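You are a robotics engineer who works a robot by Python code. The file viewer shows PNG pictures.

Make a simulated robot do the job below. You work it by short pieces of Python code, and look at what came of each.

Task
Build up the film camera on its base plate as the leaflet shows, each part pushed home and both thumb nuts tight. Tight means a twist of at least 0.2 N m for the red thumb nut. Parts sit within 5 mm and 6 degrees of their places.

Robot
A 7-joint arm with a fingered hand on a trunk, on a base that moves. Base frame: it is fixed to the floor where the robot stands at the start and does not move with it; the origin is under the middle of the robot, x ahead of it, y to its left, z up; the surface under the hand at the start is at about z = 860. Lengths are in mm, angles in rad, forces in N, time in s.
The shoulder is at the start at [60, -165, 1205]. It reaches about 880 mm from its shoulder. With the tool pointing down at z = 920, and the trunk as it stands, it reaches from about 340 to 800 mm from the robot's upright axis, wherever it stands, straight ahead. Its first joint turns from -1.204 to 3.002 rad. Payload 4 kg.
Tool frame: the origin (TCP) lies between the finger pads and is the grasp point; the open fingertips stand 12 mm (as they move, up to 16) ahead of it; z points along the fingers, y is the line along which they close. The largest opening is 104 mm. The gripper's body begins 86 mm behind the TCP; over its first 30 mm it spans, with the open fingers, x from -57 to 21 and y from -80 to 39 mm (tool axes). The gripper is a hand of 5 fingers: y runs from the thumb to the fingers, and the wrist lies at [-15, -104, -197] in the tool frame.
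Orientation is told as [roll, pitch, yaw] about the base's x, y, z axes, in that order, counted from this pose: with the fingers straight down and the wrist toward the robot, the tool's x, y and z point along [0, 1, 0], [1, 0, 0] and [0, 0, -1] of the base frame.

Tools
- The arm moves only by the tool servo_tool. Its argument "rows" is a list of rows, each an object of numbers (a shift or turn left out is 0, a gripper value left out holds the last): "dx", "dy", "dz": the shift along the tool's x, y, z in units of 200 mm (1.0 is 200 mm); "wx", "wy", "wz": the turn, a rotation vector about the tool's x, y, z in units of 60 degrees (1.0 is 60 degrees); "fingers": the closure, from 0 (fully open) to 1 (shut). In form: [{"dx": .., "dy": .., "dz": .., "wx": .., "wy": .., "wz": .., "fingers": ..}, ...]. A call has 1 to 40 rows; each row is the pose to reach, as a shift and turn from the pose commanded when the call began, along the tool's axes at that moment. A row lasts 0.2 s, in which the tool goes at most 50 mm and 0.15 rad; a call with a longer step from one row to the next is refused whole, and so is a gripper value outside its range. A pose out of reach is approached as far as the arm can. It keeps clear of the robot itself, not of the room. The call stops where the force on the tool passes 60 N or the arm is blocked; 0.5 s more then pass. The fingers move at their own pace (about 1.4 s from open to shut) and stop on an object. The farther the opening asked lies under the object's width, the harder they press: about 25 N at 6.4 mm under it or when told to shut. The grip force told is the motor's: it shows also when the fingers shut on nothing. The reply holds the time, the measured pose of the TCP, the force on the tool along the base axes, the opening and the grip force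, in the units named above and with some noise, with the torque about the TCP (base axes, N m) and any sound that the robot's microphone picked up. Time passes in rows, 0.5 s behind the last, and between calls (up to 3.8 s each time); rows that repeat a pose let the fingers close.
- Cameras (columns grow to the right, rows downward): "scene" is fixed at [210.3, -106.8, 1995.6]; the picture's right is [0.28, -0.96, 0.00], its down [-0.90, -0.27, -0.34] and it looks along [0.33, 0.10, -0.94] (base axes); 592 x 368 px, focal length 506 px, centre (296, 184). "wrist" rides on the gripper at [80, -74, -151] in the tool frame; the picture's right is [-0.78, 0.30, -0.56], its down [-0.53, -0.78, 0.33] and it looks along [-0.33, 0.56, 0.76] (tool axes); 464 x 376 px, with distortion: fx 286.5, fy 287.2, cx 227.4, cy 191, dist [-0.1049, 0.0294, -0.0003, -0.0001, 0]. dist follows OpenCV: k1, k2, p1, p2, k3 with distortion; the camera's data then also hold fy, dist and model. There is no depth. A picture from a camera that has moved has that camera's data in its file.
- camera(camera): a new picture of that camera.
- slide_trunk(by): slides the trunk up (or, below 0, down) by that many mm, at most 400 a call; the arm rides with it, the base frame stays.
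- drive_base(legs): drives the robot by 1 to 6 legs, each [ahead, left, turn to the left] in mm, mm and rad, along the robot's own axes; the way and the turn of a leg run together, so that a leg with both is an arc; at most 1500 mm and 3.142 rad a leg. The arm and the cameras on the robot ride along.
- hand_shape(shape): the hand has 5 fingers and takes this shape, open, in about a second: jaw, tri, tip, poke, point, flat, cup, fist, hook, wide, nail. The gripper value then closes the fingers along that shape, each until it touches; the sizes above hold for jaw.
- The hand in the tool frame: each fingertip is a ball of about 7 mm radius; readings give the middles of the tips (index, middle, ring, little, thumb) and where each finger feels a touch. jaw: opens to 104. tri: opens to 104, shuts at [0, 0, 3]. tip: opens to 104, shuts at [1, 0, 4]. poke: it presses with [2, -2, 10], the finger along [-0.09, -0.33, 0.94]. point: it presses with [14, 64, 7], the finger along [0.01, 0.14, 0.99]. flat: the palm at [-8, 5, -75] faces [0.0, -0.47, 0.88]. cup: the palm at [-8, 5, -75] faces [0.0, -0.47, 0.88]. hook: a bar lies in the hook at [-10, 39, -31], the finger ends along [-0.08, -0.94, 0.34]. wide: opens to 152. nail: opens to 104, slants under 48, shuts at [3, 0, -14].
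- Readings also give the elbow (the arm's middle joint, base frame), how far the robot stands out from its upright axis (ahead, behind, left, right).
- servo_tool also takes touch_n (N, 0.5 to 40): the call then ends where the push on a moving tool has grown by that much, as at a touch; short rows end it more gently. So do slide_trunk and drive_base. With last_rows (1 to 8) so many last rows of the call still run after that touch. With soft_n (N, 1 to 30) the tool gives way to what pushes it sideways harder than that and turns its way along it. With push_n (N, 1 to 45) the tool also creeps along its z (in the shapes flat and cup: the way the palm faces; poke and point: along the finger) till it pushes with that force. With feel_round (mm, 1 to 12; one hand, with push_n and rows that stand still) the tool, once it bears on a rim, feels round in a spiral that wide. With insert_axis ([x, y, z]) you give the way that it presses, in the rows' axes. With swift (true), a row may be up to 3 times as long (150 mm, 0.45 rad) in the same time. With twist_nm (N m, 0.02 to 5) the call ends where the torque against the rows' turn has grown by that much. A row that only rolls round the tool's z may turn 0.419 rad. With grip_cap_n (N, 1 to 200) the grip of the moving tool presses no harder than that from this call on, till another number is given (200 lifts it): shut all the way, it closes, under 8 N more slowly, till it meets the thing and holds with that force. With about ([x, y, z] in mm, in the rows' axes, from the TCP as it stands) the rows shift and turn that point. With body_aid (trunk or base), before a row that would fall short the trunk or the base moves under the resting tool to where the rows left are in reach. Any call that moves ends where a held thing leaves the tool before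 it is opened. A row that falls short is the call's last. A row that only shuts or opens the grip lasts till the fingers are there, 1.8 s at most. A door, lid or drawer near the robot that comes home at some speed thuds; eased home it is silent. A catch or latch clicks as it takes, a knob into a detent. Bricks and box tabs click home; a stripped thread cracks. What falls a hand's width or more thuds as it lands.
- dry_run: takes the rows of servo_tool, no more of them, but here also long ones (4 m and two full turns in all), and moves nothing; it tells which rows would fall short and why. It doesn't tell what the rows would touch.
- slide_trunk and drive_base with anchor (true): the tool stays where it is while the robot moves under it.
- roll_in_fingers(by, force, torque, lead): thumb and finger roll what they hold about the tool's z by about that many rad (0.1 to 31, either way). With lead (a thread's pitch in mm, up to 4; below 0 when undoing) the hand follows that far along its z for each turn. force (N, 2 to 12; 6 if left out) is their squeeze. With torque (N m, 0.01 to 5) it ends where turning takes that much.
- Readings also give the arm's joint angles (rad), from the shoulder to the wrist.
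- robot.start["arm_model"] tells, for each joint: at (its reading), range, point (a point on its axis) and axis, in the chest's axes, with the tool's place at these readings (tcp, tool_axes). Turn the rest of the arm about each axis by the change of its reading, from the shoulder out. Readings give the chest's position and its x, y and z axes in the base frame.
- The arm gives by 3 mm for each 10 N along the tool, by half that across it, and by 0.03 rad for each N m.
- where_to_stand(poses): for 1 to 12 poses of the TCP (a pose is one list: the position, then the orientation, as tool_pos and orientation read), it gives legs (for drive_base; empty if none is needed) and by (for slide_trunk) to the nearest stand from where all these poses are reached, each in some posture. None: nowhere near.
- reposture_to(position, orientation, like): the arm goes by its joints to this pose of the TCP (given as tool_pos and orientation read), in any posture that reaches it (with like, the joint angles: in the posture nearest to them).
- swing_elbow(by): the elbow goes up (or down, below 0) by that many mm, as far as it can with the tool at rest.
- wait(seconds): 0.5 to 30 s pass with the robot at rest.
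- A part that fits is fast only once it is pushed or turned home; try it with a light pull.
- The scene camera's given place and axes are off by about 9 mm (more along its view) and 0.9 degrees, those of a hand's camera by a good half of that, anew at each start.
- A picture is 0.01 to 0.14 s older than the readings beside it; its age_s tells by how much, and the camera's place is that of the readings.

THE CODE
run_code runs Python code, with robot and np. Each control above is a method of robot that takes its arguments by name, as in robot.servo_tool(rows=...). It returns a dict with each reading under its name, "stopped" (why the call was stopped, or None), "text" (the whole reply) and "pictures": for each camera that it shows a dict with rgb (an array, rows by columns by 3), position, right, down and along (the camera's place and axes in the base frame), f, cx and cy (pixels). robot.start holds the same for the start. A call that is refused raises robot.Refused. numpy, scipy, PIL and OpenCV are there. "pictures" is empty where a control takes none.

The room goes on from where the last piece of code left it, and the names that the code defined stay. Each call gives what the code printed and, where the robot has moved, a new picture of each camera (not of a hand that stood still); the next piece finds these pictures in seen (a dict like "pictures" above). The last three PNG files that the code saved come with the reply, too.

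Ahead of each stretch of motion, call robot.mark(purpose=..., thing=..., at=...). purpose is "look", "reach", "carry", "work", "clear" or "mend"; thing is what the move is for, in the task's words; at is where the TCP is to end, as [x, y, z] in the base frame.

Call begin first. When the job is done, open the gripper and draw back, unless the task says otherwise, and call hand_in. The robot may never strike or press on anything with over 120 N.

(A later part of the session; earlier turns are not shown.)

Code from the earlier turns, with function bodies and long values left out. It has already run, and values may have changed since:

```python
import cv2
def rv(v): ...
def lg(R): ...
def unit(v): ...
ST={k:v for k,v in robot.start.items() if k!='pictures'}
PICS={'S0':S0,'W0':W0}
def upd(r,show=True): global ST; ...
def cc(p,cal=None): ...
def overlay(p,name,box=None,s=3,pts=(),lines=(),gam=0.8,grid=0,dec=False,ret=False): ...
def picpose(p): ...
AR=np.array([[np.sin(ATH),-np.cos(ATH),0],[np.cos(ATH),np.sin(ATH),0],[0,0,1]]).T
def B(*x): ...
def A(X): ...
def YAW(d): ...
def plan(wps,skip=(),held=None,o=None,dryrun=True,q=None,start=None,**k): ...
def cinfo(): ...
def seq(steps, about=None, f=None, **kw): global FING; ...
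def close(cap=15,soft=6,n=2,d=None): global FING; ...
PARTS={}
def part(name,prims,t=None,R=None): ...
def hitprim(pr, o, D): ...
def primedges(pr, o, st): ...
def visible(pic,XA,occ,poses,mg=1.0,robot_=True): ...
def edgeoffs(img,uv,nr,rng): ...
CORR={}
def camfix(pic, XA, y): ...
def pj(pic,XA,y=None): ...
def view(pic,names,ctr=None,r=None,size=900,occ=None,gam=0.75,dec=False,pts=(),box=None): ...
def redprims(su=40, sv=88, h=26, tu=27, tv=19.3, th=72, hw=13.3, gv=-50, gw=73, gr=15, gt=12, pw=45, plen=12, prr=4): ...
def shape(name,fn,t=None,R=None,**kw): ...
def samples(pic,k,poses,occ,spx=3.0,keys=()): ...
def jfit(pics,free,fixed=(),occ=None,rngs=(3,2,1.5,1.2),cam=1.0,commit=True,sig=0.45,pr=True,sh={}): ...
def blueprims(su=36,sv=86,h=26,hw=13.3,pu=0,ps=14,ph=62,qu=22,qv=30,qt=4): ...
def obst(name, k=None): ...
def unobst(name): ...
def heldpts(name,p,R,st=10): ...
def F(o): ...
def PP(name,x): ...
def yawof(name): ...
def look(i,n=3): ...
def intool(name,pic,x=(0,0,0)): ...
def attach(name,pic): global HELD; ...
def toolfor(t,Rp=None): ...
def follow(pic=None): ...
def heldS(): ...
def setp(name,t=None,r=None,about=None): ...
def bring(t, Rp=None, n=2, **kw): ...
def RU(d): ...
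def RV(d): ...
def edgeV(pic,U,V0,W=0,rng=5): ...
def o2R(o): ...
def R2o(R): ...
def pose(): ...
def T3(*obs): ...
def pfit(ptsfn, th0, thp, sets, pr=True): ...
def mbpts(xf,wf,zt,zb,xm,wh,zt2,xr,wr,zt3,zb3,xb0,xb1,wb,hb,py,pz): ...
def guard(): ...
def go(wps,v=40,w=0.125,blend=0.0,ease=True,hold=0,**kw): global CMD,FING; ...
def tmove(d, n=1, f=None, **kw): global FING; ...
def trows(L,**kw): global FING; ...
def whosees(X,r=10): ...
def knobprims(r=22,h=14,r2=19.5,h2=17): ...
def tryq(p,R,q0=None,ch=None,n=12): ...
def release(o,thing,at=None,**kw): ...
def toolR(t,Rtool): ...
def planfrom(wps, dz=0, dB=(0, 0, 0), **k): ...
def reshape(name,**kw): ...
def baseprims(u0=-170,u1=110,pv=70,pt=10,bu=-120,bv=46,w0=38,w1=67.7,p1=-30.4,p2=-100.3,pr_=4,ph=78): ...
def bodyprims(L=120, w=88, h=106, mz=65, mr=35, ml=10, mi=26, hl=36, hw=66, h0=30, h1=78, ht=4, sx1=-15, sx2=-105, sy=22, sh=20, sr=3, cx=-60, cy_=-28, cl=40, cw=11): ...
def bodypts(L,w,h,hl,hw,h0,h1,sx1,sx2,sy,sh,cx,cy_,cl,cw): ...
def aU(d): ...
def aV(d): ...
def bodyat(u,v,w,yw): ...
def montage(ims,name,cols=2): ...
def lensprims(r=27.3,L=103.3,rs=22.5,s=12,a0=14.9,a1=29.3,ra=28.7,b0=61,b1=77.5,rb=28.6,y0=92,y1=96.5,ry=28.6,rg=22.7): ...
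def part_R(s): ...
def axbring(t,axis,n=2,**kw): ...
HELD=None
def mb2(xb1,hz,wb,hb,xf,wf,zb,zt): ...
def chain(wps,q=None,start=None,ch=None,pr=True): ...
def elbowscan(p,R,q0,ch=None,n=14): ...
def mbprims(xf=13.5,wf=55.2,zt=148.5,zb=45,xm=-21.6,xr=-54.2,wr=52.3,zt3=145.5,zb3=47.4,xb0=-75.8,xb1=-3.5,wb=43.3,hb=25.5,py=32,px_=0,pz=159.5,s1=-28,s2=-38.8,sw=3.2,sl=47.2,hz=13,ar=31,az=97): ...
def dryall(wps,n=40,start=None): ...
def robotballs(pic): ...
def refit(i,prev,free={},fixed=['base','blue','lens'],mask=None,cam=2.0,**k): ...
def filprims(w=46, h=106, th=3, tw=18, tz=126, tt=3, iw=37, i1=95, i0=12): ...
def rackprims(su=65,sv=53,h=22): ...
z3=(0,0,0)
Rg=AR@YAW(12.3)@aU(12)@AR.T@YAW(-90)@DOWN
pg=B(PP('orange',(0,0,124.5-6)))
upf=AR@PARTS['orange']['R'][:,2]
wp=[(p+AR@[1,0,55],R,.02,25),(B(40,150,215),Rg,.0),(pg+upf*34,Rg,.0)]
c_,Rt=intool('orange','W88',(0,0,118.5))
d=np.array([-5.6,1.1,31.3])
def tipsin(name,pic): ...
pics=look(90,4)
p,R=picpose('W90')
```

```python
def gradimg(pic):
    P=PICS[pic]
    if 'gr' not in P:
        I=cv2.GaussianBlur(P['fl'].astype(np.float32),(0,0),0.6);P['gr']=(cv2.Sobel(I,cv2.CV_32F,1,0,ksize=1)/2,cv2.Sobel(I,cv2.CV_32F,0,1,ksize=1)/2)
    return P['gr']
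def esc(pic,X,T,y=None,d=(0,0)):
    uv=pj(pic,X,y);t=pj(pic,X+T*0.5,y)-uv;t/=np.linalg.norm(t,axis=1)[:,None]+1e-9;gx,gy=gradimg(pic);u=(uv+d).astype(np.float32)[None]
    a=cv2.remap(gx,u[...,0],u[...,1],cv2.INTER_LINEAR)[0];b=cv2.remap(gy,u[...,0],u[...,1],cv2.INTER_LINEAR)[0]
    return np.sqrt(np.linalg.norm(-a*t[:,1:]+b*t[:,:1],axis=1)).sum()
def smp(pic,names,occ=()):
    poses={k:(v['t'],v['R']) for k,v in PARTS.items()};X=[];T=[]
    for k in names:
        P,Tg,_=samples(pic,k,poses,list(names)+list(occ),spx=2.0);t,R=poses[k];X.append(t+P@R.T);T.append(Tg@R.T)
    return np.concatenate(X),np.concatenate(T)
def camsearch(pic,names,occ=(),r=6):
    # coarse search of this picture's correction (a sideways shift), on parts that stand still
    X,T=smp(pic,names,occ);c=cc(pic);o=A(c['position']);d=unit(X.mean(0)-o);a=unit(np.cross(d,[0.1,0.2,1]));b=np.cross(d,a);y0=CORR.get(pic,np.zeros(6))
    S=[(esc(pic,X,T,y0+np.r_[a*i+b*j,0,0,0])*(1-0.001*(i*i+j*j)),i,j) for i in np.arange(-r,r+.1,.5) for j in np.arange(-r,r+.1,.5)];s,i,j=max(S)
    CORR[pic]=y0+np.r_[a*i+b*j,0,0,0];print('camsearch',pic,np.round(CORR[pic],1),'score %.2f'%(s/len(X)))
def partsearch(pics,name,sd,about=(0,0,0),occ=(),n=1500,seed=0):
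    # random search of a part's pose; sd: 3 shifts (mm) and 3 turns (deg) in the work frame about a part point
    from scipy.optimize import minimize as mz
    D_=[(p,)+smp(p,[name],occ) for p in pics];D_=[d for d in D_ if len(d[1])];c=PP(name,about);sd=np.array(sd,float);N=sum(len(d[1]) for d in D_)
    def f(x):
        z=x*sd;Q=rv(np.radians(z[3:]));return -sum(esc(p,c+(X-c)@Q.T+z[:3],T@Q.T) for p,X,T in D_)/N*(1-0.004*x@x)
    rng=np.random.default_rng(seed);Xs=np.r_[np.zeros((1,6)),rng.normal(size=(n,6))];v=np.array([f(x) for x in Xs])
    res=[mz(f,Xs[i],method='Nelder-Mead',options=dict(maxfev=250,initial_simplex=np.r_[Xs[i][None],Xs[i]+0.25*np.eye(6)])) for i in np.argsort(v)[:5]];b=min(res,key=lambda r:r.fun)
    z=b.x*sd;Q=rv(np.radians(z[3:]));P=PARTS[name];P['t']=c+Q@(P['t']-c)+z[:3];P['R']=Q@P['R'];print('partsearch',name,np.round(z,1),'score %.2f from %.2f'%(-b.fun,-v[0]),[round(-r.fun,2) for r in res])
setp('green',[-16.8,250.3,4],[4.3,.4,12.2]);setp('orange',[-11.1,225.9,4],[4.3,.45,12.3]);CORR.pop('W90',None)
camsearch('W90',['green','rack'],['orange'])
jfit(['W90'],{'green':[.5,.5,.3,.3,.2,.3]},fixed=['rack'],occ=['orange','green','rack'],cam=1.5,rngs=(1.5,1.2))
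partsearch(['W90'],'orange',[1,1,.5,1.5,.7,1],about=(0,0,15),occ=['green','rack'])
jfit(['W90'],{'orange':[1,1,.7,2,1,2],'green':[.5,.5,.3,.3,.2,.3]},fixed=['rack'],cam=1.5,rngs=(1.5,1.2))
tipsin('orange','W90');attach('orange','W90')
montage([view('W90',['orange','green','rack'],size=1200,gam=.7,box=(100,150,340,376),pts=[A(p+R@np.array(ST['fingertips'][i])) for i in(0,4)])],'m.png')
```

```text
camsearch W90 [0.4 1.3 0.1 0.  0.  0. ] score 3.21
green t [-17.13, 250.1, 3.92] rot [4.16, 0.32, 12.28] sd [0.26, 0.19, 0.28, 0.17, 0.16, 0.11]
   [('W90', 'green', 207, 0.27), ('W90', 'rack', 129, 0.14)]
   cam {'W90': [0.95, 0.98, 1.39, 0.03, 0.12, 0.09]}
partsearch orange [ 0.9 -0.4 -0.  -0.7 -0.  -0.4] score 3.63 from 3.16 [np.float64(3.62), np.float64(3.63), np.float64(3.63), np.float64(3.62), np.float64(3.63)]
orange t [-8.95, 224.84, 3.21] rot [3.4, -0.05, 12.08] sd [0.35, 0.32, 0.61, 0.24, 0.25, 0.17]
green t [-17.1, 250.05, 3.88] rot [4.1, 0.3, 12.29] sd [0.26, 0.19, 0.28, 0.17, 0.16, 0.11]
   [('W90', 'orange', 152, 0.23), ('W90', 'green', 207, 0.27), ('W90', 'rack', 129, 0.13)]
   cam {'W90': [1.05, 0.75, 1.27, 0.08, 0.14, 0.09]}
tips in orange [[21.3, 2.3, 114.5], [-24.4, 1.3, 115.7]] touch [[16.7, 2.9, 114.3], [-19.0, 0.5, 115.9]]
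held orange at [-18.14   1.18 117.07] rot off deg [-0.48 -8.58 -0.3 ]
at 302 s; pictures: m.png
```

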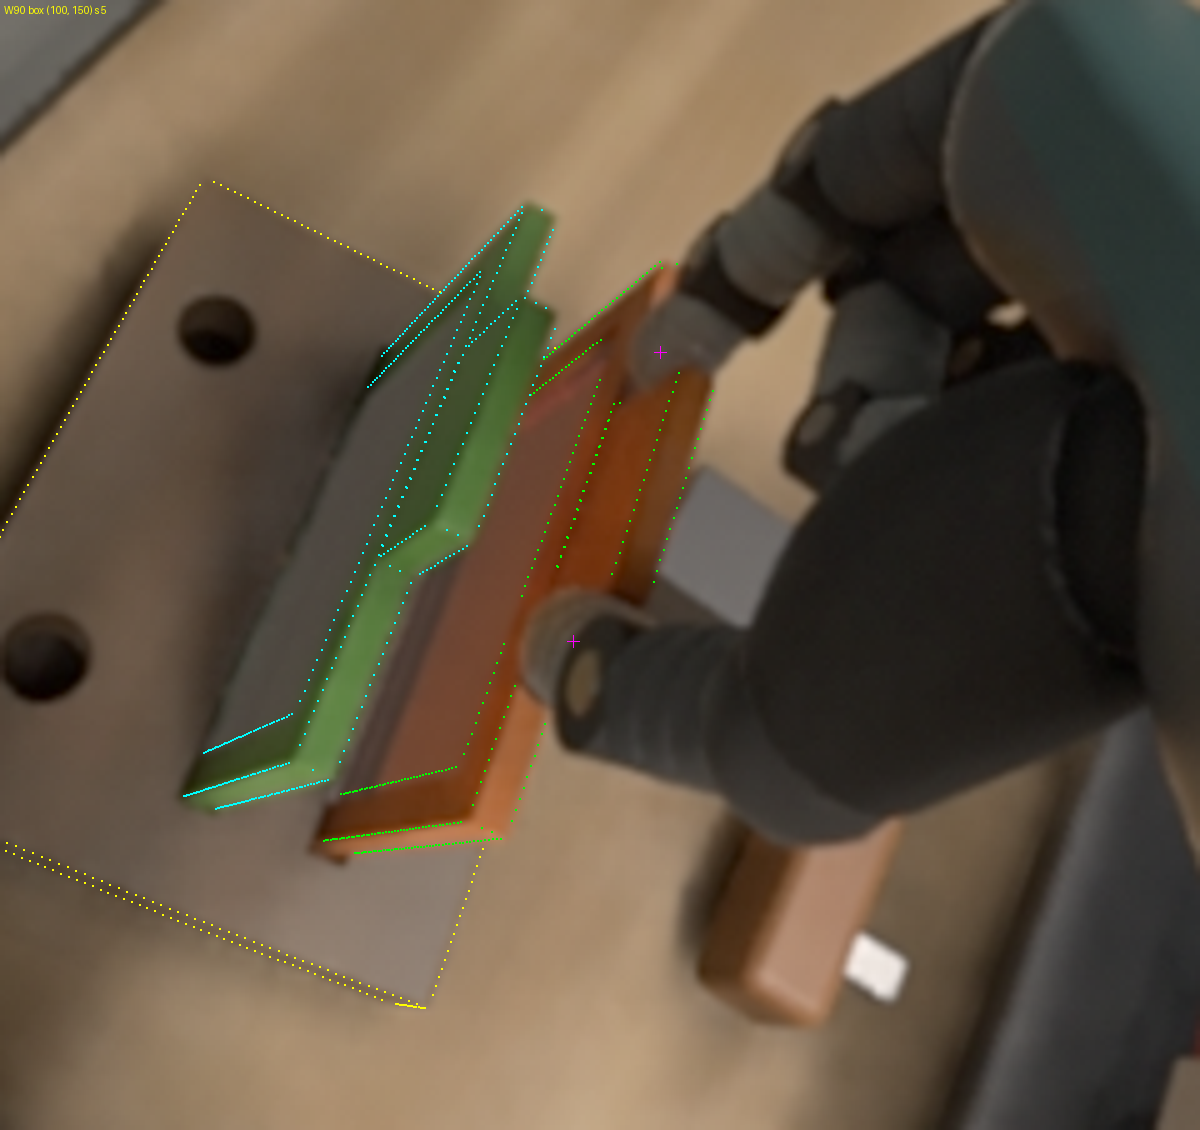

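```python
unobst('orange');setp('mbox',[152.4,0.8,39],[0.5,.5,-0.1]);obst('mbox')
p,R=pose();upf=AR@PARTS['orange']['R'][:,2]
st_=PP('mbox',(-39.44,0,145.3));print(st_)
pe,Re=toolfor(st_+[0,0,14],aV(.5)@YAW(90))
pm,Rm=toolfor([45,130,190],50)
wp=[(p+upf*32,R,1,12),(p+upf*80,R,1),(pm,Rm,1),(pe+[0,0,14],Re,1),(pe,Re,1,15)]
ps,qs=plan(wp,held=heldS(),o=34,blend=1.5,skip=['rack#0']);print(A(pe),np.round(AR.T@Re,2))
ps2,qs2=plan([(pe-[0,0,112],Re)],q=qs[-1],start=(pe,Re),o=34)
```

```text
[114.23  -0.4  184.63]
rows 18 err 0.0 q [0.91, 1.83, -1.04, 2.09, 1.56, -0.74, 0.41] margin [1.93, 0.73, 1.48, 0.41, 1.29, 0.25, 0.94] elbowA [ 234.99 -409.99  567.95]
clear: [('table', 7, 'row0', 's23'), ('green#1', 11, 'row0', 's0'), ('green#0', 12, 'row0', 's49'), ('mbox#1', 13, 'row17', 's23'), ('mbox#0', 17, 'row17', 's23')]
every row is in reach

[114.79  -0.53 317.11] [[-0.99  0.   -0.16]
 [ 0.01  1.   -0.01]
 [ 0.16 -0.01 -0.99]]
rows 5 err 0.0 q [0.78, 1.72, -1.25, 2.02, 1.26, -0.47, 0.56] margin [1.93, 0.74, 1.32, 0.42, 1.32, 1.3, 2.44] elbowA [ 240.94 -377.97  543.27]
clear: [('mbox#1', 8, 'row4', 's0'), ('mbox#0', 15, 'row4', 's12'), ('mbox#4', 29, 'row4', 's12'), ('lens#1', 30, 'row4', 's0'), ('lens#4', 31, 'row4', 's0')]
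at 302 s; pictures: scene, wrist
```

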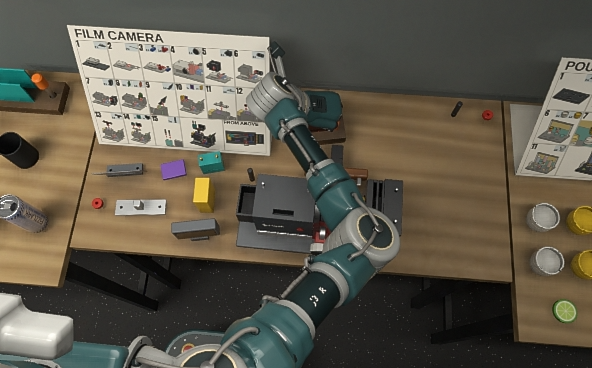

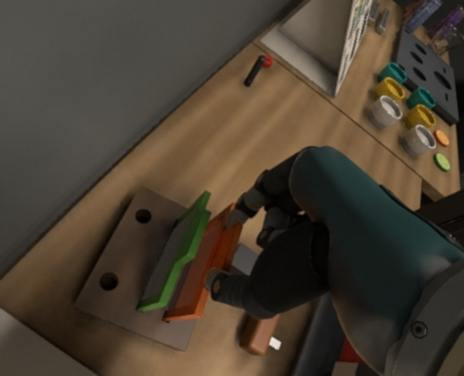

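```python
robot.mark(purpose='carry',thing='orange filter',at=(pe-[0,0,112]).round().tolist())
u=R.T@upf
trows([(*(u*s),1) for s in (0,4,9,14,19,24,29,34)],grip_cap_n=9,touch_n=4);cinfo()
pics=look(91,4);CORR['W91']=CORR['W90'].copy()
camsearch('W91',['green','rack'],[],r=3)
def followc(pic):
    follow(pic);n=HELD[0];y=CORR.get(pic,np.zeros(6));o=A(cc(pic)['position']);Q=rv(np.radians(y[3:]))
    PARTS[n]['t']=o+Q.T@(PARTS[n]['t']-y[:3]-o);PARTS[n]['R']=Q.T@PARTS[n]['R']
followc('W91')
partsearch(['W91'],'orange',[.7,.7,.5,2,1,1.5],about=(0,0,115),occ=['green','rack'])
jfit(['W91'],{'orange':[1,1,.7,2,1,2]},fixed=['rack','green'],cam=1.5,rngs=(1.5,1.2))
tipsin('orange','W91');attach('orange','W91')
montage([view('W91',['orange','green','rack'],size=1200,gam=.7,box=(100,150,340,376))],'m.png')
```

```text
t 304.1 pos [729.7, 9.4, 1018.5] ori [ 12.09   0.17 -66.81] F [0.8, -0.1, -0.9] T [0.05, 0.0, 0.04] open 31.7 grip 9.1 | stop: None 
  tips [[1.0, 22.8, 4.0], [-8.0, -2.6, -58.7], [0.3, -24.2, 3.1]] touch [[0.0, 18.1, 3.1], None, None, None, [-0.2, -18.4, 2.9]] dz [-0.9, None, None, None, -0.2]
camsearch W91 [ 0.7 -1.7  1.2  0.1  0.1  0.1] score 3.23
partsearch orange [ 0.1 -0.2 -0.1 -0.9 -0.1 -0.7] score 3.81 from 3.32 [np.float64(3.81), np.float64(3.79), np.float64(3.81), np.float64(3.81), np.float64(3.79)]
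orange t [-8.4, 220.47, 36.59] rot [2.73, 0.15, 11.33] sd [0.19, 0.11, 0.53, 0.09, 0.15, 0.12]
   [('W91', 'orange', 236, 0.19), ('W91', 'rack', 125, 0.18), ('W91', 'green', 176, 0.19)]
   cam {'W91': [0.71, -1.9, 1.62, 0.1, 0.18, 0.06]}
tips in orange [[22.0, 2.9, 115.4], [-25.0, 1.6, 116.2]] touch [[17.3, 1.7, 116.1], [-19.2, 1.1, 116.3]]
held orange at [-20.18   1.05 117.47] rot off deg [-0.17 -9.25  0.52]
at 304 s; pictures: scene, wrist, m.png
```

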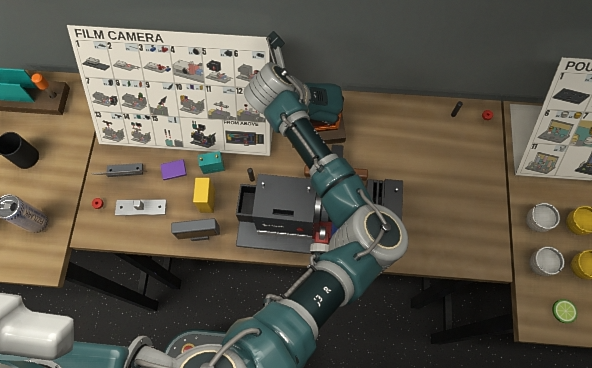

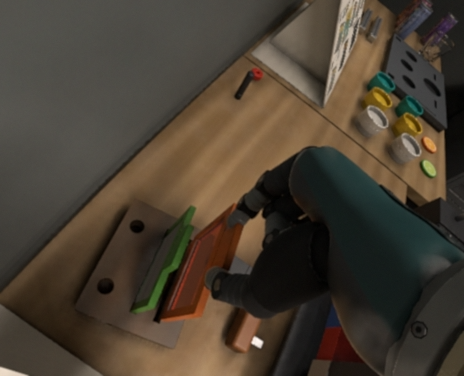

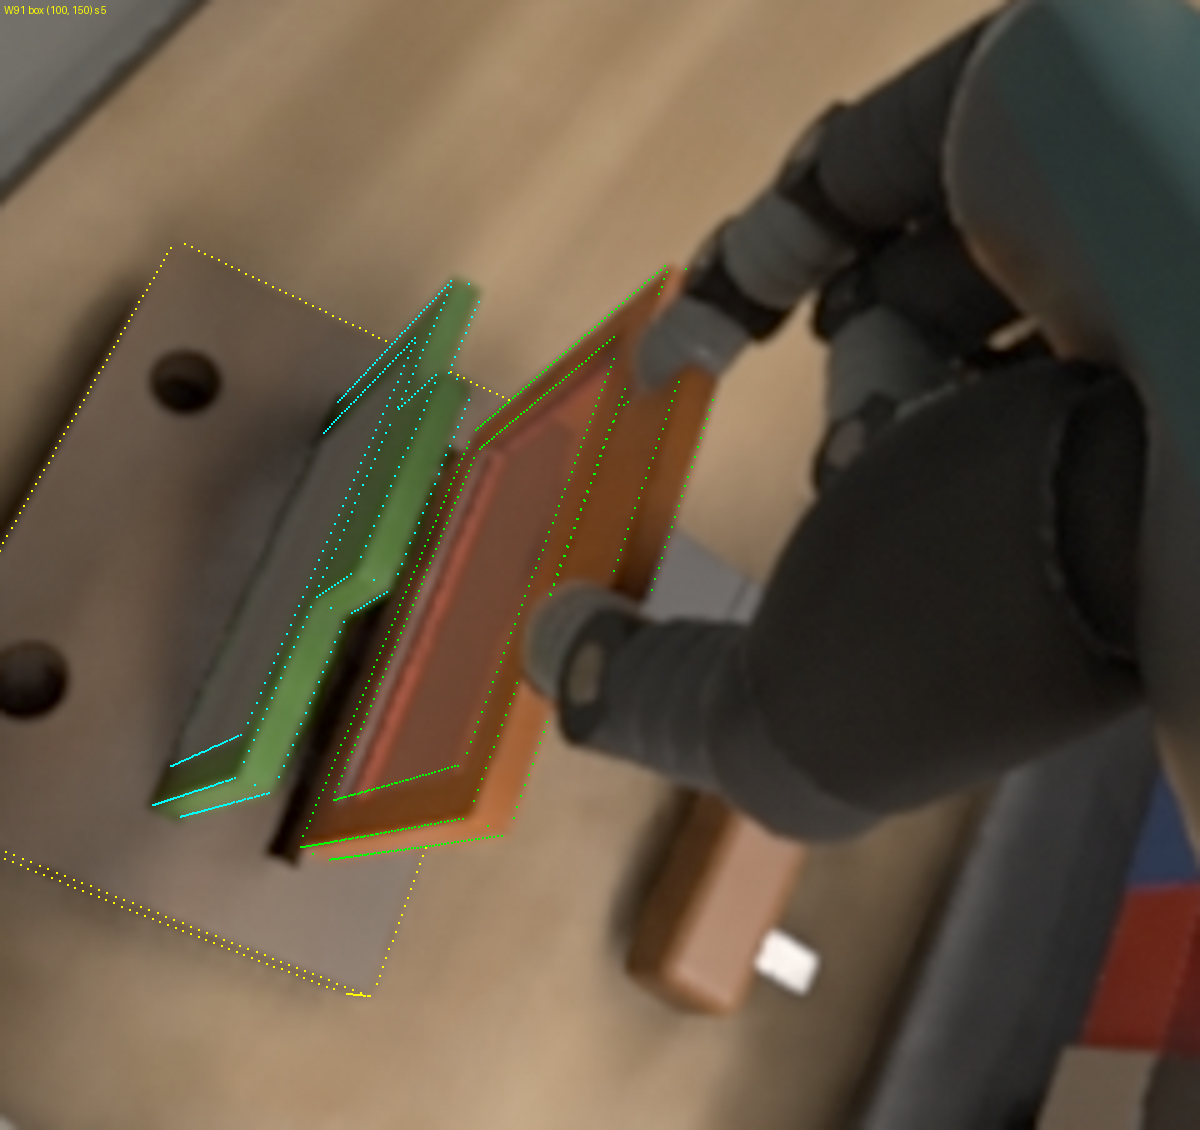

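```python
p,R=pose()
pe,Re=toolfor(st_+[0,0,11],aV(.5)@YAW(90))
pm,Rm=toolfor([45,130,190],50)
wp=[(p+upf*46,R,1),(pm,Rm,1),(pe+[0,0,14],Re,1),(pe,Re,1,15)]
go(wp,blend=1.5);cinfo()
pics=look(92,6)
camsearch('W92',['mbox','lens','blue','base'],['orange'],r=5);followc('W92')
partsearch(['W92'],'orange',[.7,.7,.5,1,2,1.5],about=(0,0,115),occ=['mbox'])
MP=[1.5,1.5,1.5,.7,.7,.5]
jfit(pics,{'orange':[1,1,1,2,2,2],'mbox':MP},fixed=['base','lens','blue','body'],cam=2,rngs=(1.5,1.2,1.2))
tipsin('orange','W92');attach('orange','W92')
def inpart(a,x,b): return np.round((PP(a,x)-PARTS[b]['t'])@PARTS[b]['R'],2)
print([inpart('orange',x,'mbox').tolist() for x in((-46,0,0),(46,0,0),(0,0,100))])
montage([view('W92',['orange','mbox','lens'],size=1200,gam=.7,box=(60,150,300,376)),view('S92',['orange','mbox','lens'],ctr=[115,0,220],r=100,size=760,gam=.6)],'m.png')
```

```text
t 307.4 pos [542.0, -150.9, 1179.5] ori [ 9.57 -0.06 11.97] F [0.2, 0.3, -0.6] T [0.01, -0.05, -0.02] open 31.7 grip 9.4 | stop: None 
  atA [113.97   0.85 315.6 ] errA [-0.28  2.04  0.77] [ 0.17 -0.15  0.29] FA [-0.26  0.25 -0.6 ] q [0.853, 1.836, -0.997, 2.098, 1.581, -0.716, 0.393]
  tips [[1.0, 22.8, 4.0], [-8.0, -2.6, -58.7], [0.3, -24.2, 3.1]] touch [[0.1, 17.8, 3.8], None, None, None, [-0.5, -18.2, 3.2]] dz [-0.2, None, None, None, 0.1]
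camsearch W92 [-0.3 -0.9 -0.2  0.   0.   0. ] score 3.49
partsearch orange [ 0.1 -0.2 -0.1 -0.5 -0.1  1.1] score 4.40 from 3.97 [np.float64(4.4), np.float64(4.4), np.float64(4.4), np.float64(4.4), np.float64(4.4)]
orange t [114.37, 2.05, 194.07] rot [0.26, 0.39, 91.45] sd [0.12, 0.26, 0.58, 0.15, 0.08, 0.1]
mbox t [152.93, 0.58, 36.98] rot [0.16, 0.45, 0.11] sd [0.23, 0.2, 0.58, 0.08, 0.11, 0.09]
   [('W92', 'orange', 225, 0.21), ('W92', 'mbox', 225, 0.18), ('W92', 'base', 127, 0.14), ('W92', 'lens', 180, 0.42), ('W92', 'blue', 28, 0.35), ('W92', 'body', 195, 0.2), ('S92', 'orange', 79, 0.23), ('S92', 'mbox', 141, 0.27), ('S92', 'base', 141, 0.26), ('S92', 'lens', 82, 0.32), ('S92', 'blue', 37, 0.25), ('S92', 'body', 223, 0.2)]
   cam {'W92': [-0.35, -0.55, 1.39, -0.07, -0.03, -0.04], 'S92': [-1.67, -1.34, 0.44, 0.0, 0.0, -0.0]}
tips in orange [[22.3, 2.7, 115.4], [-24.7, 2.3, 116.0]] touch [[17.3, 1.8, 115.4], [-18.7, 1.5, 115.8]]
held orange at [-20.38   0.14 117.37] rot off deg [ 0.24 -9.24 -0.57]
[[-38.7, -44.0, 156.98], [-40.86, 47.97, 156.57], [-39.83, 2.42, 256.77]]
montage scaled by 0.825
at 307 s; pictures: scene, wrist, m.png
```

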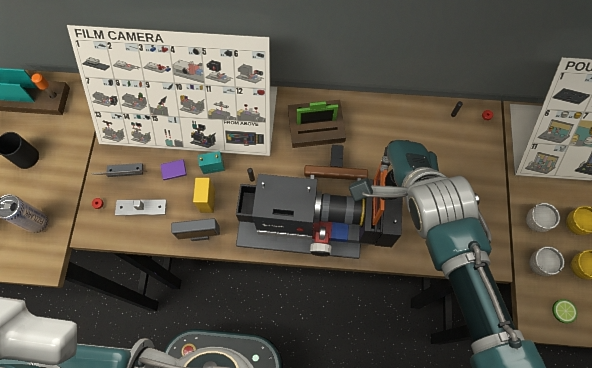

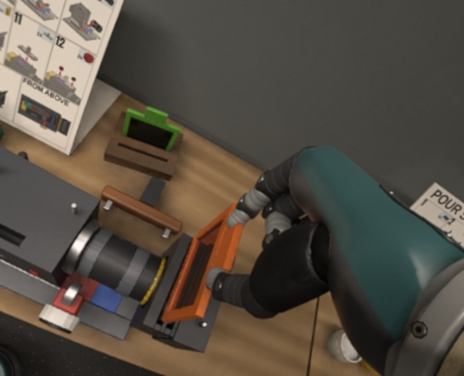

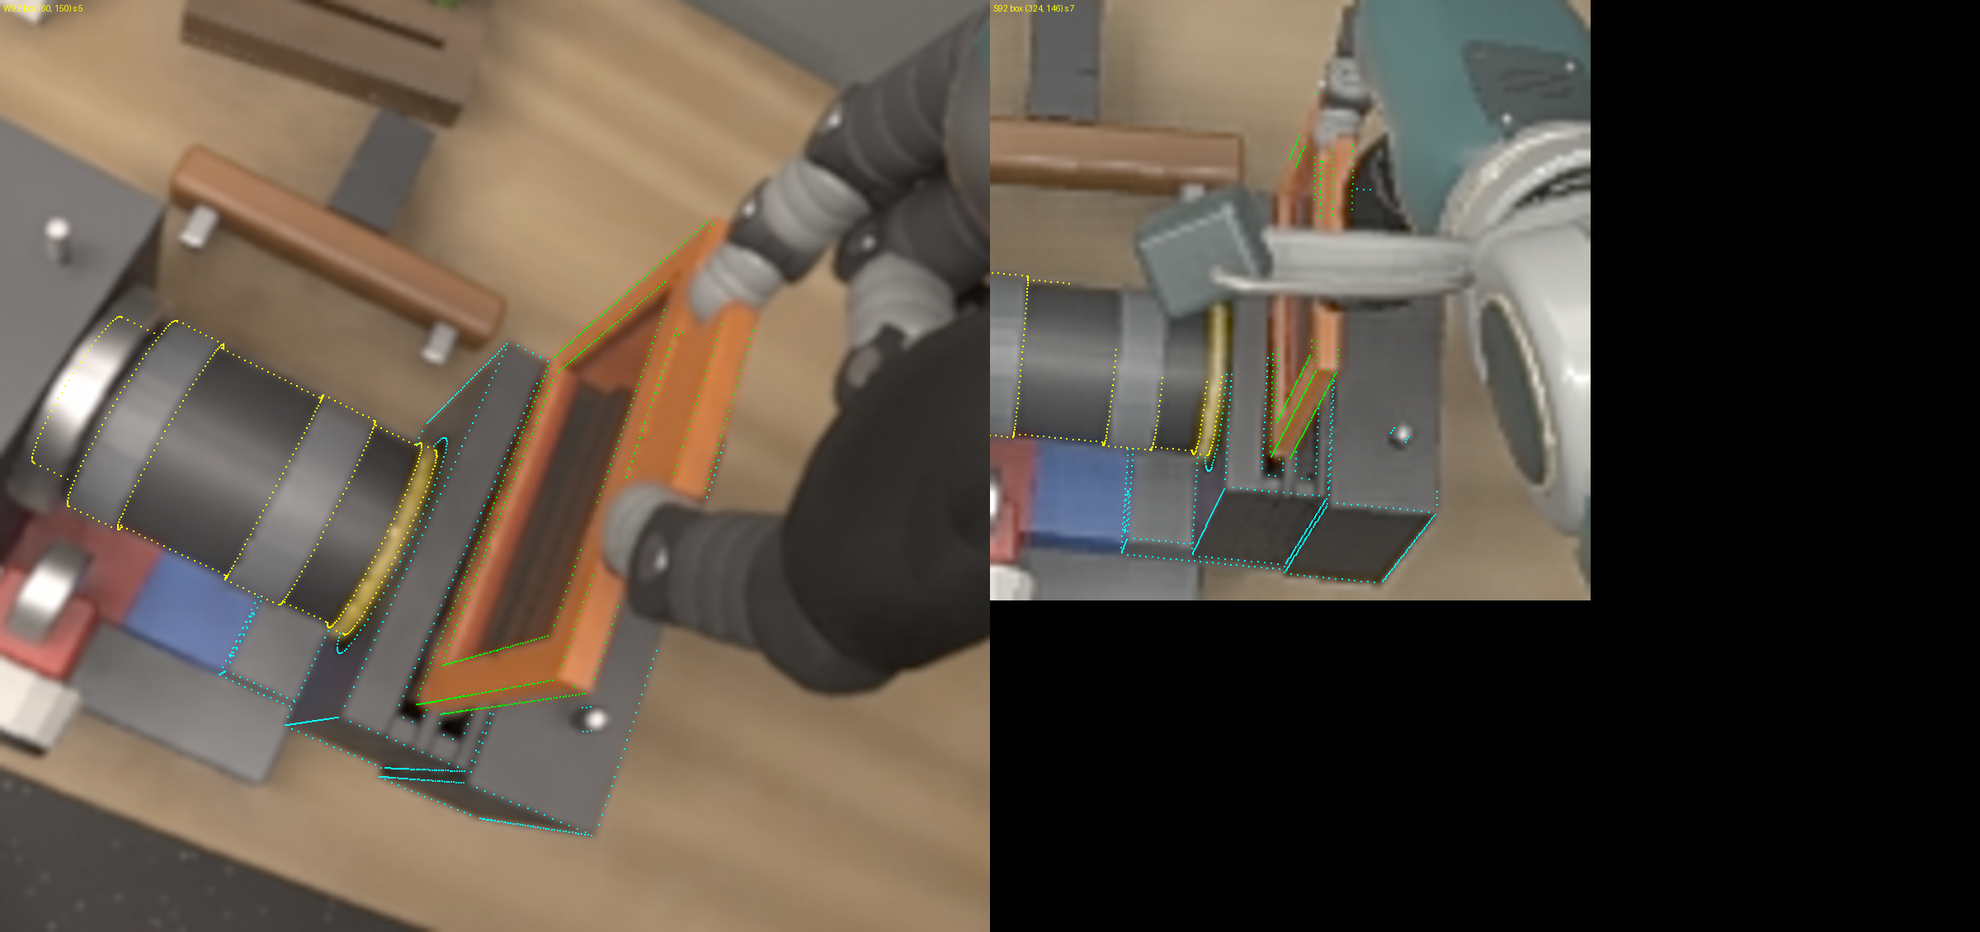

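```python
def bringrel(b,t,Rrel,**kw):
    return bring(PP(b,t),PARTS[b]['R']@Rrel,**kw)
def relpose(a,b,Rrel=np.eye(3),x=(0,0,0)):
    print('  %s in %s'%(a,b),inpart(a,x,b).tolist(),'rot err',np.round(np.degrees(lg(PARTS[b]['R'].T@PARTS[a]['R']@Rrel.T)),2).tolist())
bringrel('mbox',(-39.44,0,148.0),YAW(90),n=2)
def refit2(i,prev,still,free,fixed,sd=[.5,.5,.5,1,1,1],about=(0,0,0),n=6,mask=None,cam=2,sh={},cs=3,occ=None):
    pics=look(i,n);nm=HELD[0];CORR[pics[0]]=CORR[prev].copy()
    if 'S'+prev[1:] in CORR: CORR[pics[1]]=CORR['S'+prev[1:]].copy()
    if mask is not None: PICS[pics[1]]['shrink']=0.0;PICS[pics[1]]['mask']=mask
    followc(pics[0]);camsearch(pics[0],still,[nm],r=cs);followc(pics[0])
    partsearch(pics[:1],nm,sd,about=about,occ=still,n=400)
    jfit(pics,dict({nm:[1,1,1,2,2,2]},**free),fixed=fixed,cam=cam,rngs=(1.5,1.2,1.2),sh=sh,occ=occ);attach(nm,pics[0]);return pics
FX=['base','lens','blue','body']
pics=refit2(93,'W92',['mbox','lens','blue','base'],{'mbox':MP},FX,about=(0,0,115))
relpose('orange','mbox',YAW(90))
montage([view('W93',['orange','mbox'],size=1000,gam=.7,box=(120,200,240,360)),overlay('W93','',box=(120,200,240,360),s=8,gam=.6,ret=True)],'m.png')
```

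```text
t 308.4 pos [539.6, -152.5, 1169.1] ori [ 9.63  0.   11.  ] F [0.1, -0.7, -0.1] T [0.0, 0.0, 0.02] open 31.7 grip 9.4 | stop: None 
  moved [ 1.12 -4.49 -6.17] [-0.15  0.07 -1.23] nowA [114.9   -3.64 308.34] FA [ 0.71 -0.04 -0.1 ] TA [0.0, 0.0, 0.02]
camsearch W93 [ 0.2 -2.2  1.1 -0.1 -0.  -0. ] score 3.60
partsearch orange [ 0.   0.1  0.1  0.7 -0.7  0.6] score 4.43 from 4.19 [np.float64(4.43), np.float64(4.43), np.float64(4.43), np.float64(4.43), np.float64(4.43)]
orange t [115.9, 0.94, 188.4] rot [0.3, -1.3, 90.78] sd [0.12, 0.21, 0.54, 0.13, 0.08, 0.11]
mbox t [152.36, 0.83, 36.57] rot [0.17, 0.73, 0.22] sd [0.24, 0.2, 0.53, 0.09, 0.12, 0.09]
   [('W93', 'orange', 242, 0.26), ('W93', 'mbox', 213, 0.17), ('W93', 'base', 121, 0.13), ('W93', 'lens', 181, 0.42), ('W93', 'blue', 29, 0.27), ('W93', 'body', 189, 0.18), ('S93', 'orange', 86, 0.29), ('S93', 'mbox', 130, 0.29), ('S93', 'base', 141, 0.27), ('S93', 'lens', 77, 0.3), ('S93', 'blue', 38, 0.26), ('S93', 'body', 223, 0.19)]
   cam {'W93': [0.34, -1.83, 4.57, -0.17, 0.06, -0.25], 'S93': [-1.69, -1.32, 0.33, 0.0, 0.0, -0.0]}
held orange at [-20.86   1.84 113.78] rot off deg [ -0.88 -10.27  -1.03]
  orange in mbox [-38.4, 0.7, 151.36] rot err [0.84, -1.36, 0.58]
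at 308 s; pictures: scene, wrist, m.png
```

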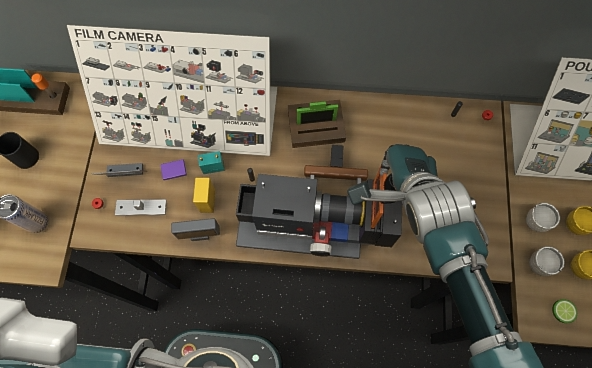

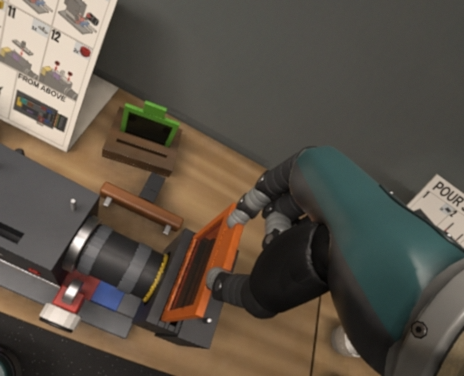

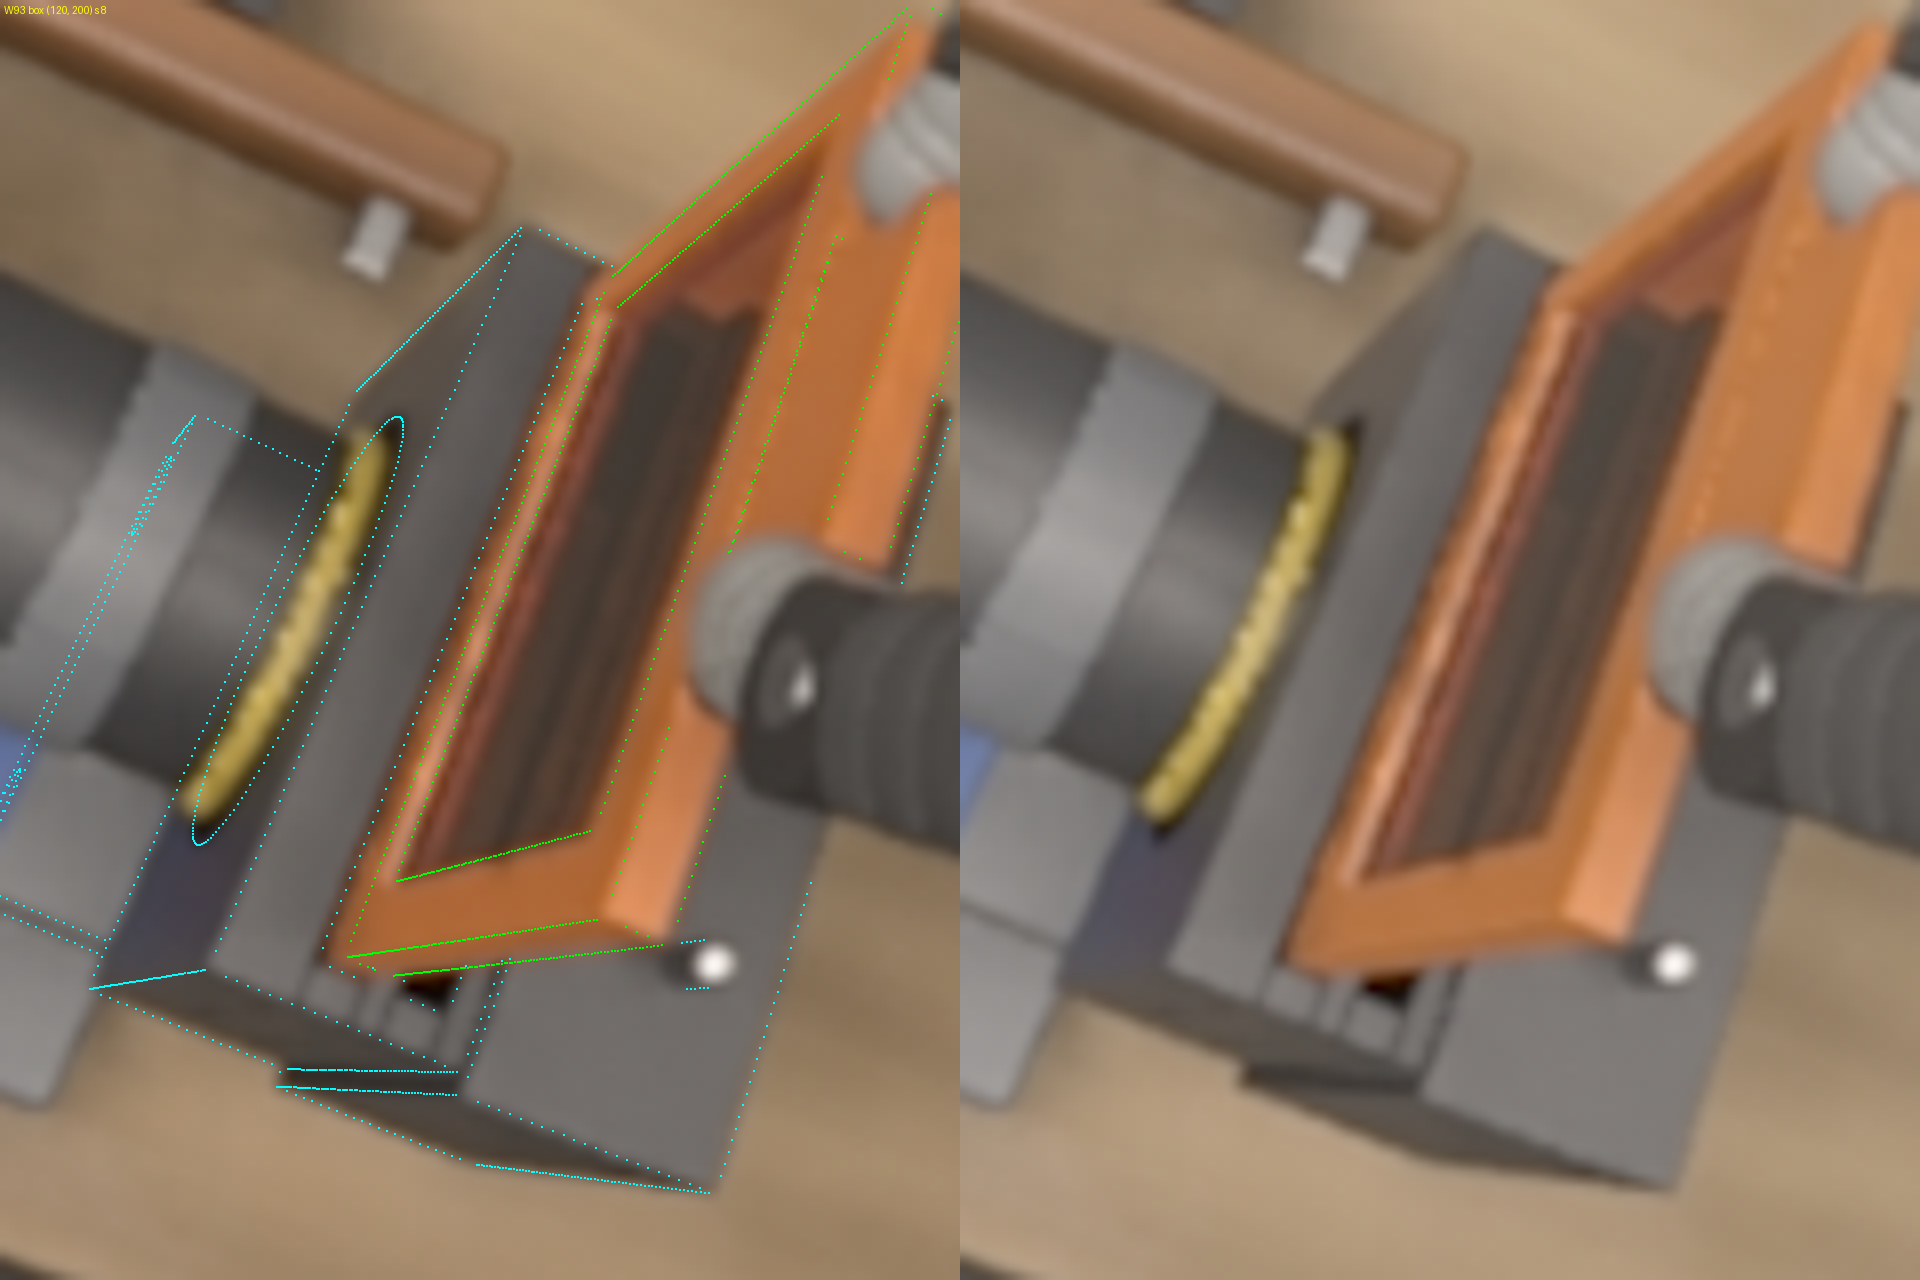

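```python
def Roff(r,Rn): return rv(np.radians(r))@Rn
Rn=np.round(HELD[2]);HELD=('orange',np.array([-20.38,0.14,117.37]),Roff([0.24,-9.24,-0.57],Rn))
followc('W93');relpose('orange','mbox',YAW(90))
dn=-PARTS['mbox']['R'][:,2]
seq([(dn*s,z3) for s in (2,4,6,8,11,15,20)],touch_n=1.6);cinfo()
pics=look(94,4);CORR['W94']=CORR['W92'].copy();camsearch('W94',['mbox','lens','blue','base'],['orange'],r=4);followc('W94');relpose('orange','mbox',YAW(90))
montage([view('W94',['orange','mbox'],size=1000,gam=.7,box=(110,200,240,370)),overlay('W94','',box=(110,200,240,370),s=7,gam=.6,ret=True)],'m.png')
```

```text
orange in mbox [-39.44, -0.99, 147.89] rot err [-0.31, -0.33, 0.21]
t 310.2 pos [539.6, -152.0, 1148.4] ori [ 9.63  0.11 11.  ] F [-0.2, -0.1, 0.2] T [-0.03, 0.02, -0.02] open 31.7 grip 8.7 | stop: None 
  moved [ -0.92   1.38 -22.15] [0.09 0.07 0.08] nowA [113.99  -2.26 286.19] FA [ 0.06 -0.22  0.2 ] TA [-0.03, -0.03, -0.02]
  tips [[1.0, 22.8, 4.0], [-8.0, -2.6, -58.7], [0.3, -24.2, 3.1]] touch [[0.1, 17.8, 4.4], None, None, None, [0.0, -18.4, 2.6]] dz [0.4, None, None, None, -0.5]
camsearch W94 [-1.6 -1.2  1.3 -0.1 -0.  -0. ] score 3.71
  orange in mbox [-38.51, -0.81, 128.83] rot err [-0.31, -0.17, 0.08]
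at 310 s; pictures: scene, wrist, m.png
```

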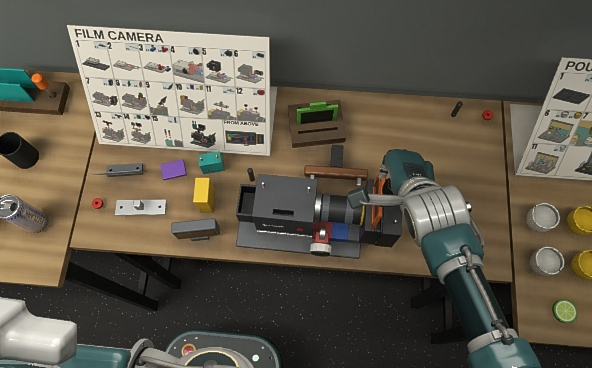

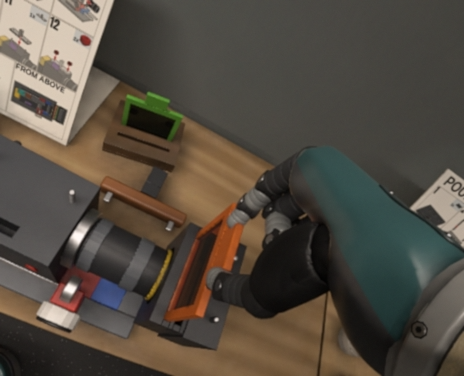

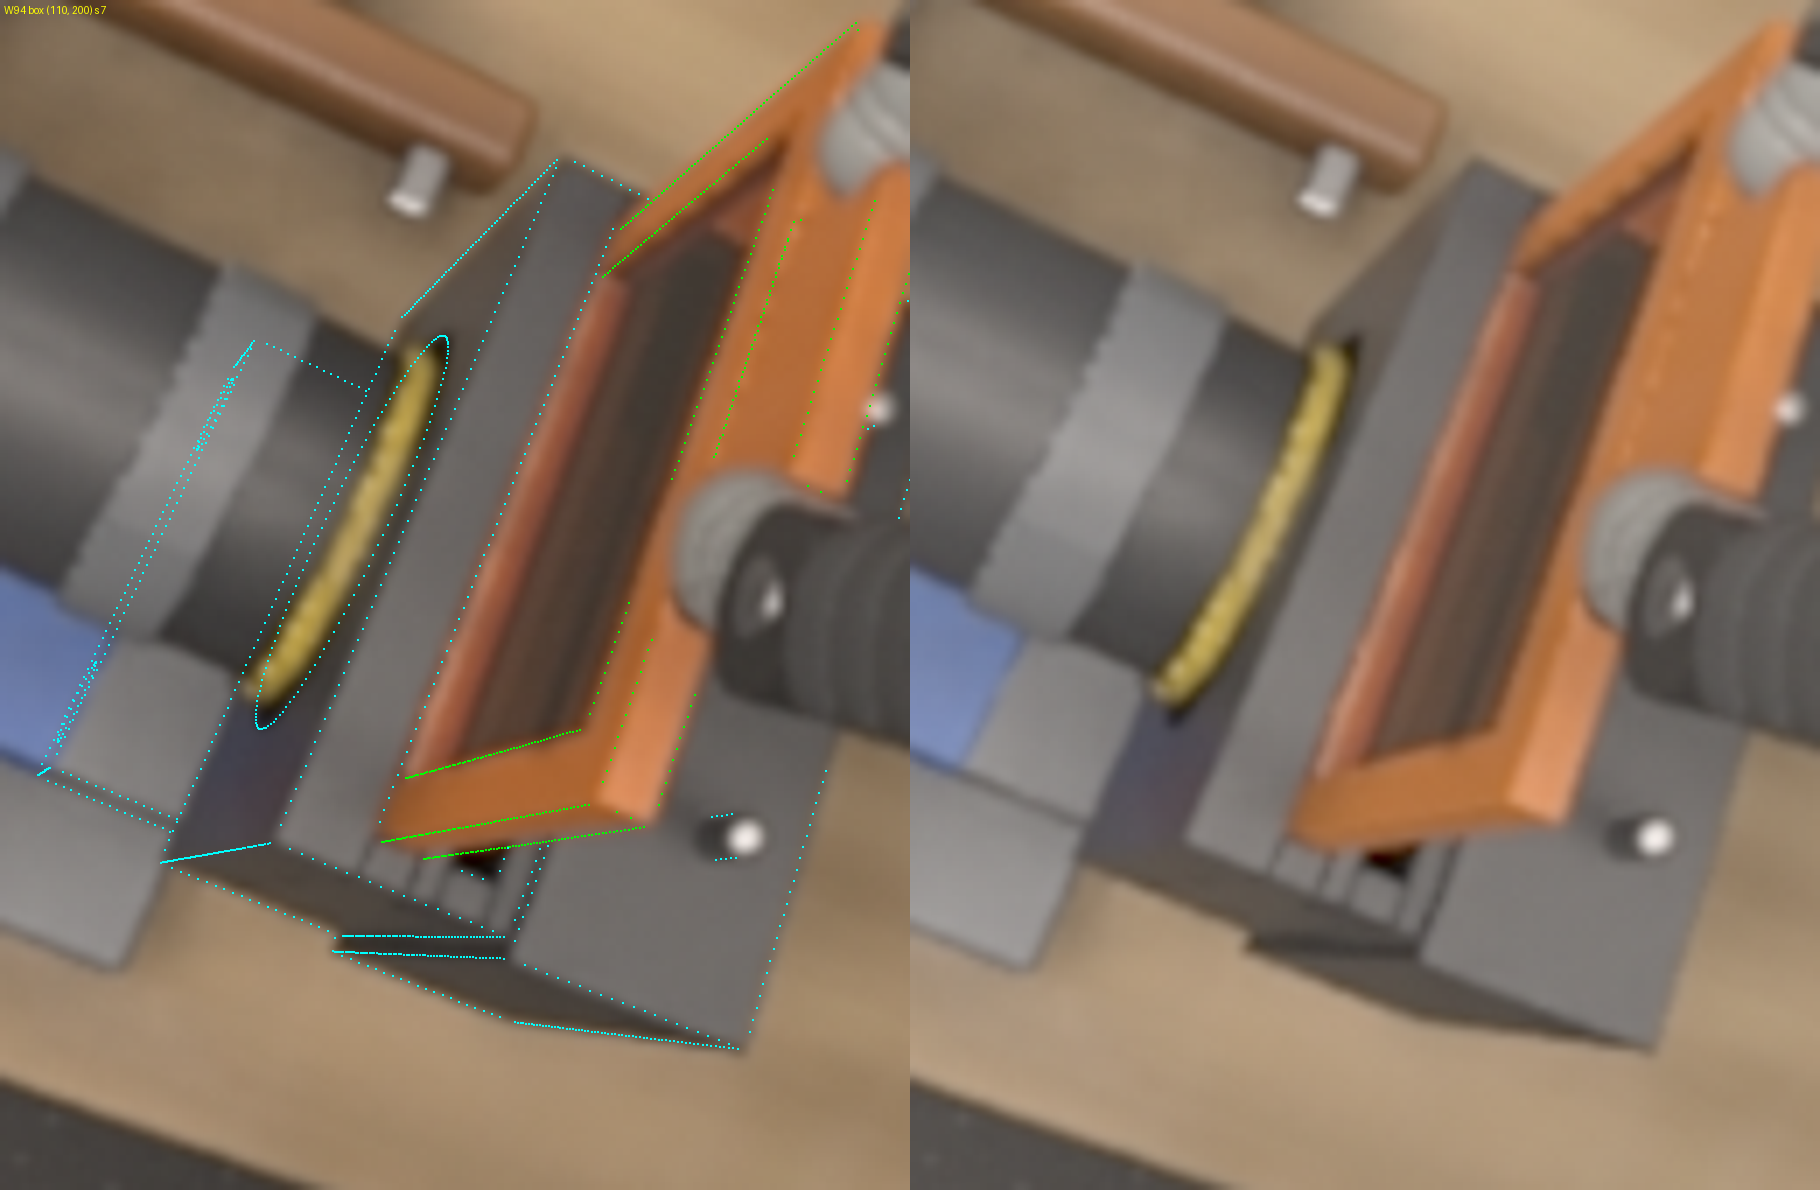

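```python
dn=-PARTS['mbox']['R'][:,2]
seq([(dn*s,z3) for s in list(np.arange(5,76,5))+[78,80,82,84,86,88,90]],touch_n=4);cinfo();print(ST.get('heard'))
pics=look(95,4);CORR['W95']=CORR['W94'].copy();camsearch('W95',['mbox','lens','blue','base'],['orange'],r=4);followc('W95');relpose('orange','mbox',YAW(90))
partsearch(['W95'],'orange',[.7,.7,1,1,1,1],about=(0,0,115),occ=['mbox'],n=300)
jfit(pics,{'orange':[1,1,1.5,1,1,1],'mbox':MP},fixed=FX,cam=2,rngs=(1.5,1.2,1.2));relpose('orange','mbox',YAW(90))
montage([view('W95',['orange','mbox','lens'],size=1000,gam=.7,box=(60,150,300,376)),view('S95',['orange','mbox','lens'],ctr=[115,0,180],r=100,size=760,gam=.6)],'m.png')
```

```text
t 314.9 pos [540.1, -151.3, 1067.0] ori [ 9.68  0.06 10.66] F [-0.6, 0.6, 0.7] T [0.03, -0.02, 0.0] open 32.2 grip 9.7 | stop: stopped in row 21: the force on the tool changed by as much as was asked; the commanded pose now lies on the row's line, as far along as the tool got {'stopped in row 21': "the force on the tool changed by as much as was asked; the commanded pose now lies on the row's line, as far along as the tool got"}
  moved [  0.05   1.12 -81.97] [-0.07 -0.02 -0.31] nowA [114.03  -1.15 204.22] FA [-0.7  -0.47  0.7 ] TA [0.03, 0.03, 0.0]
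  tips [[1.0, 22.8, 4.0], [-8.0, -2.6, -58.7], [0.3, -24.2, 3.1]] touch [[-0.3, 18.2, 4.2], None, None, None, [0.6, -17.3, 3.2]] dz [0.2, None, None, None, 0.1]
None
camsearch W95 [-0.6 -1.5  1.2 -0.1 -0.  -0. ] score 3.66
  orange in mbox [-38.34, 0.2, 46.89] rot err [-0.38, -0.18, -0.23]
partsearch orange [-0.3  0.3  0.1  0.   1.5  0.6] score 4.92 from 4.73 [np.float64(4.91), np.float64(4.92), np.float64(4.92), np.float64(4.92), np.float64(4.92)]
orange t [111.15, 1.18, 84.33] rot [1.47, 1.82, 90.71] sd [0.56, 0.73, 0.76, 0.37, 0.3, 0.24]
mbox t [152.85, 0.84, 36.3] rot [-0.06, 0.59, 0.09] sd [0.19, 0.15, 0.29, 0.06, 0.09, 0.07]
   [('W95', 'orange', 48, 0.16), ('W95', 'mbox', 312, 0.15), ('W95', 'base', 115, 0.18), ('W95', 'lens', 232, 0.45), ('W95', 'blue', 42, 0.32), ('W95', 'body', 196, 0.13), ('S95', 'orange', 15, 0.24), ('S95', 'mbox', 101, 0.28), ('S95', 'base', 141, 0.28), ('S95', 'lens', 51, 0.3), ('S95', 'blue', 35, 0.28), ('S95', 'body', 222, 0.19)]
   cam {'W95': [0.32, -1.86, 1.43, -0.02, 0.23, -0.07], 'S95': [-1.66, -1.22, 0.0, 0.0, 0.0, -0.0]}
  orange in mbox [-42.19, 0.35, 47.59] rot err [-0.17, 1.5, 0.62]
at 315 s; pictures: scene, wrist, m.png
```

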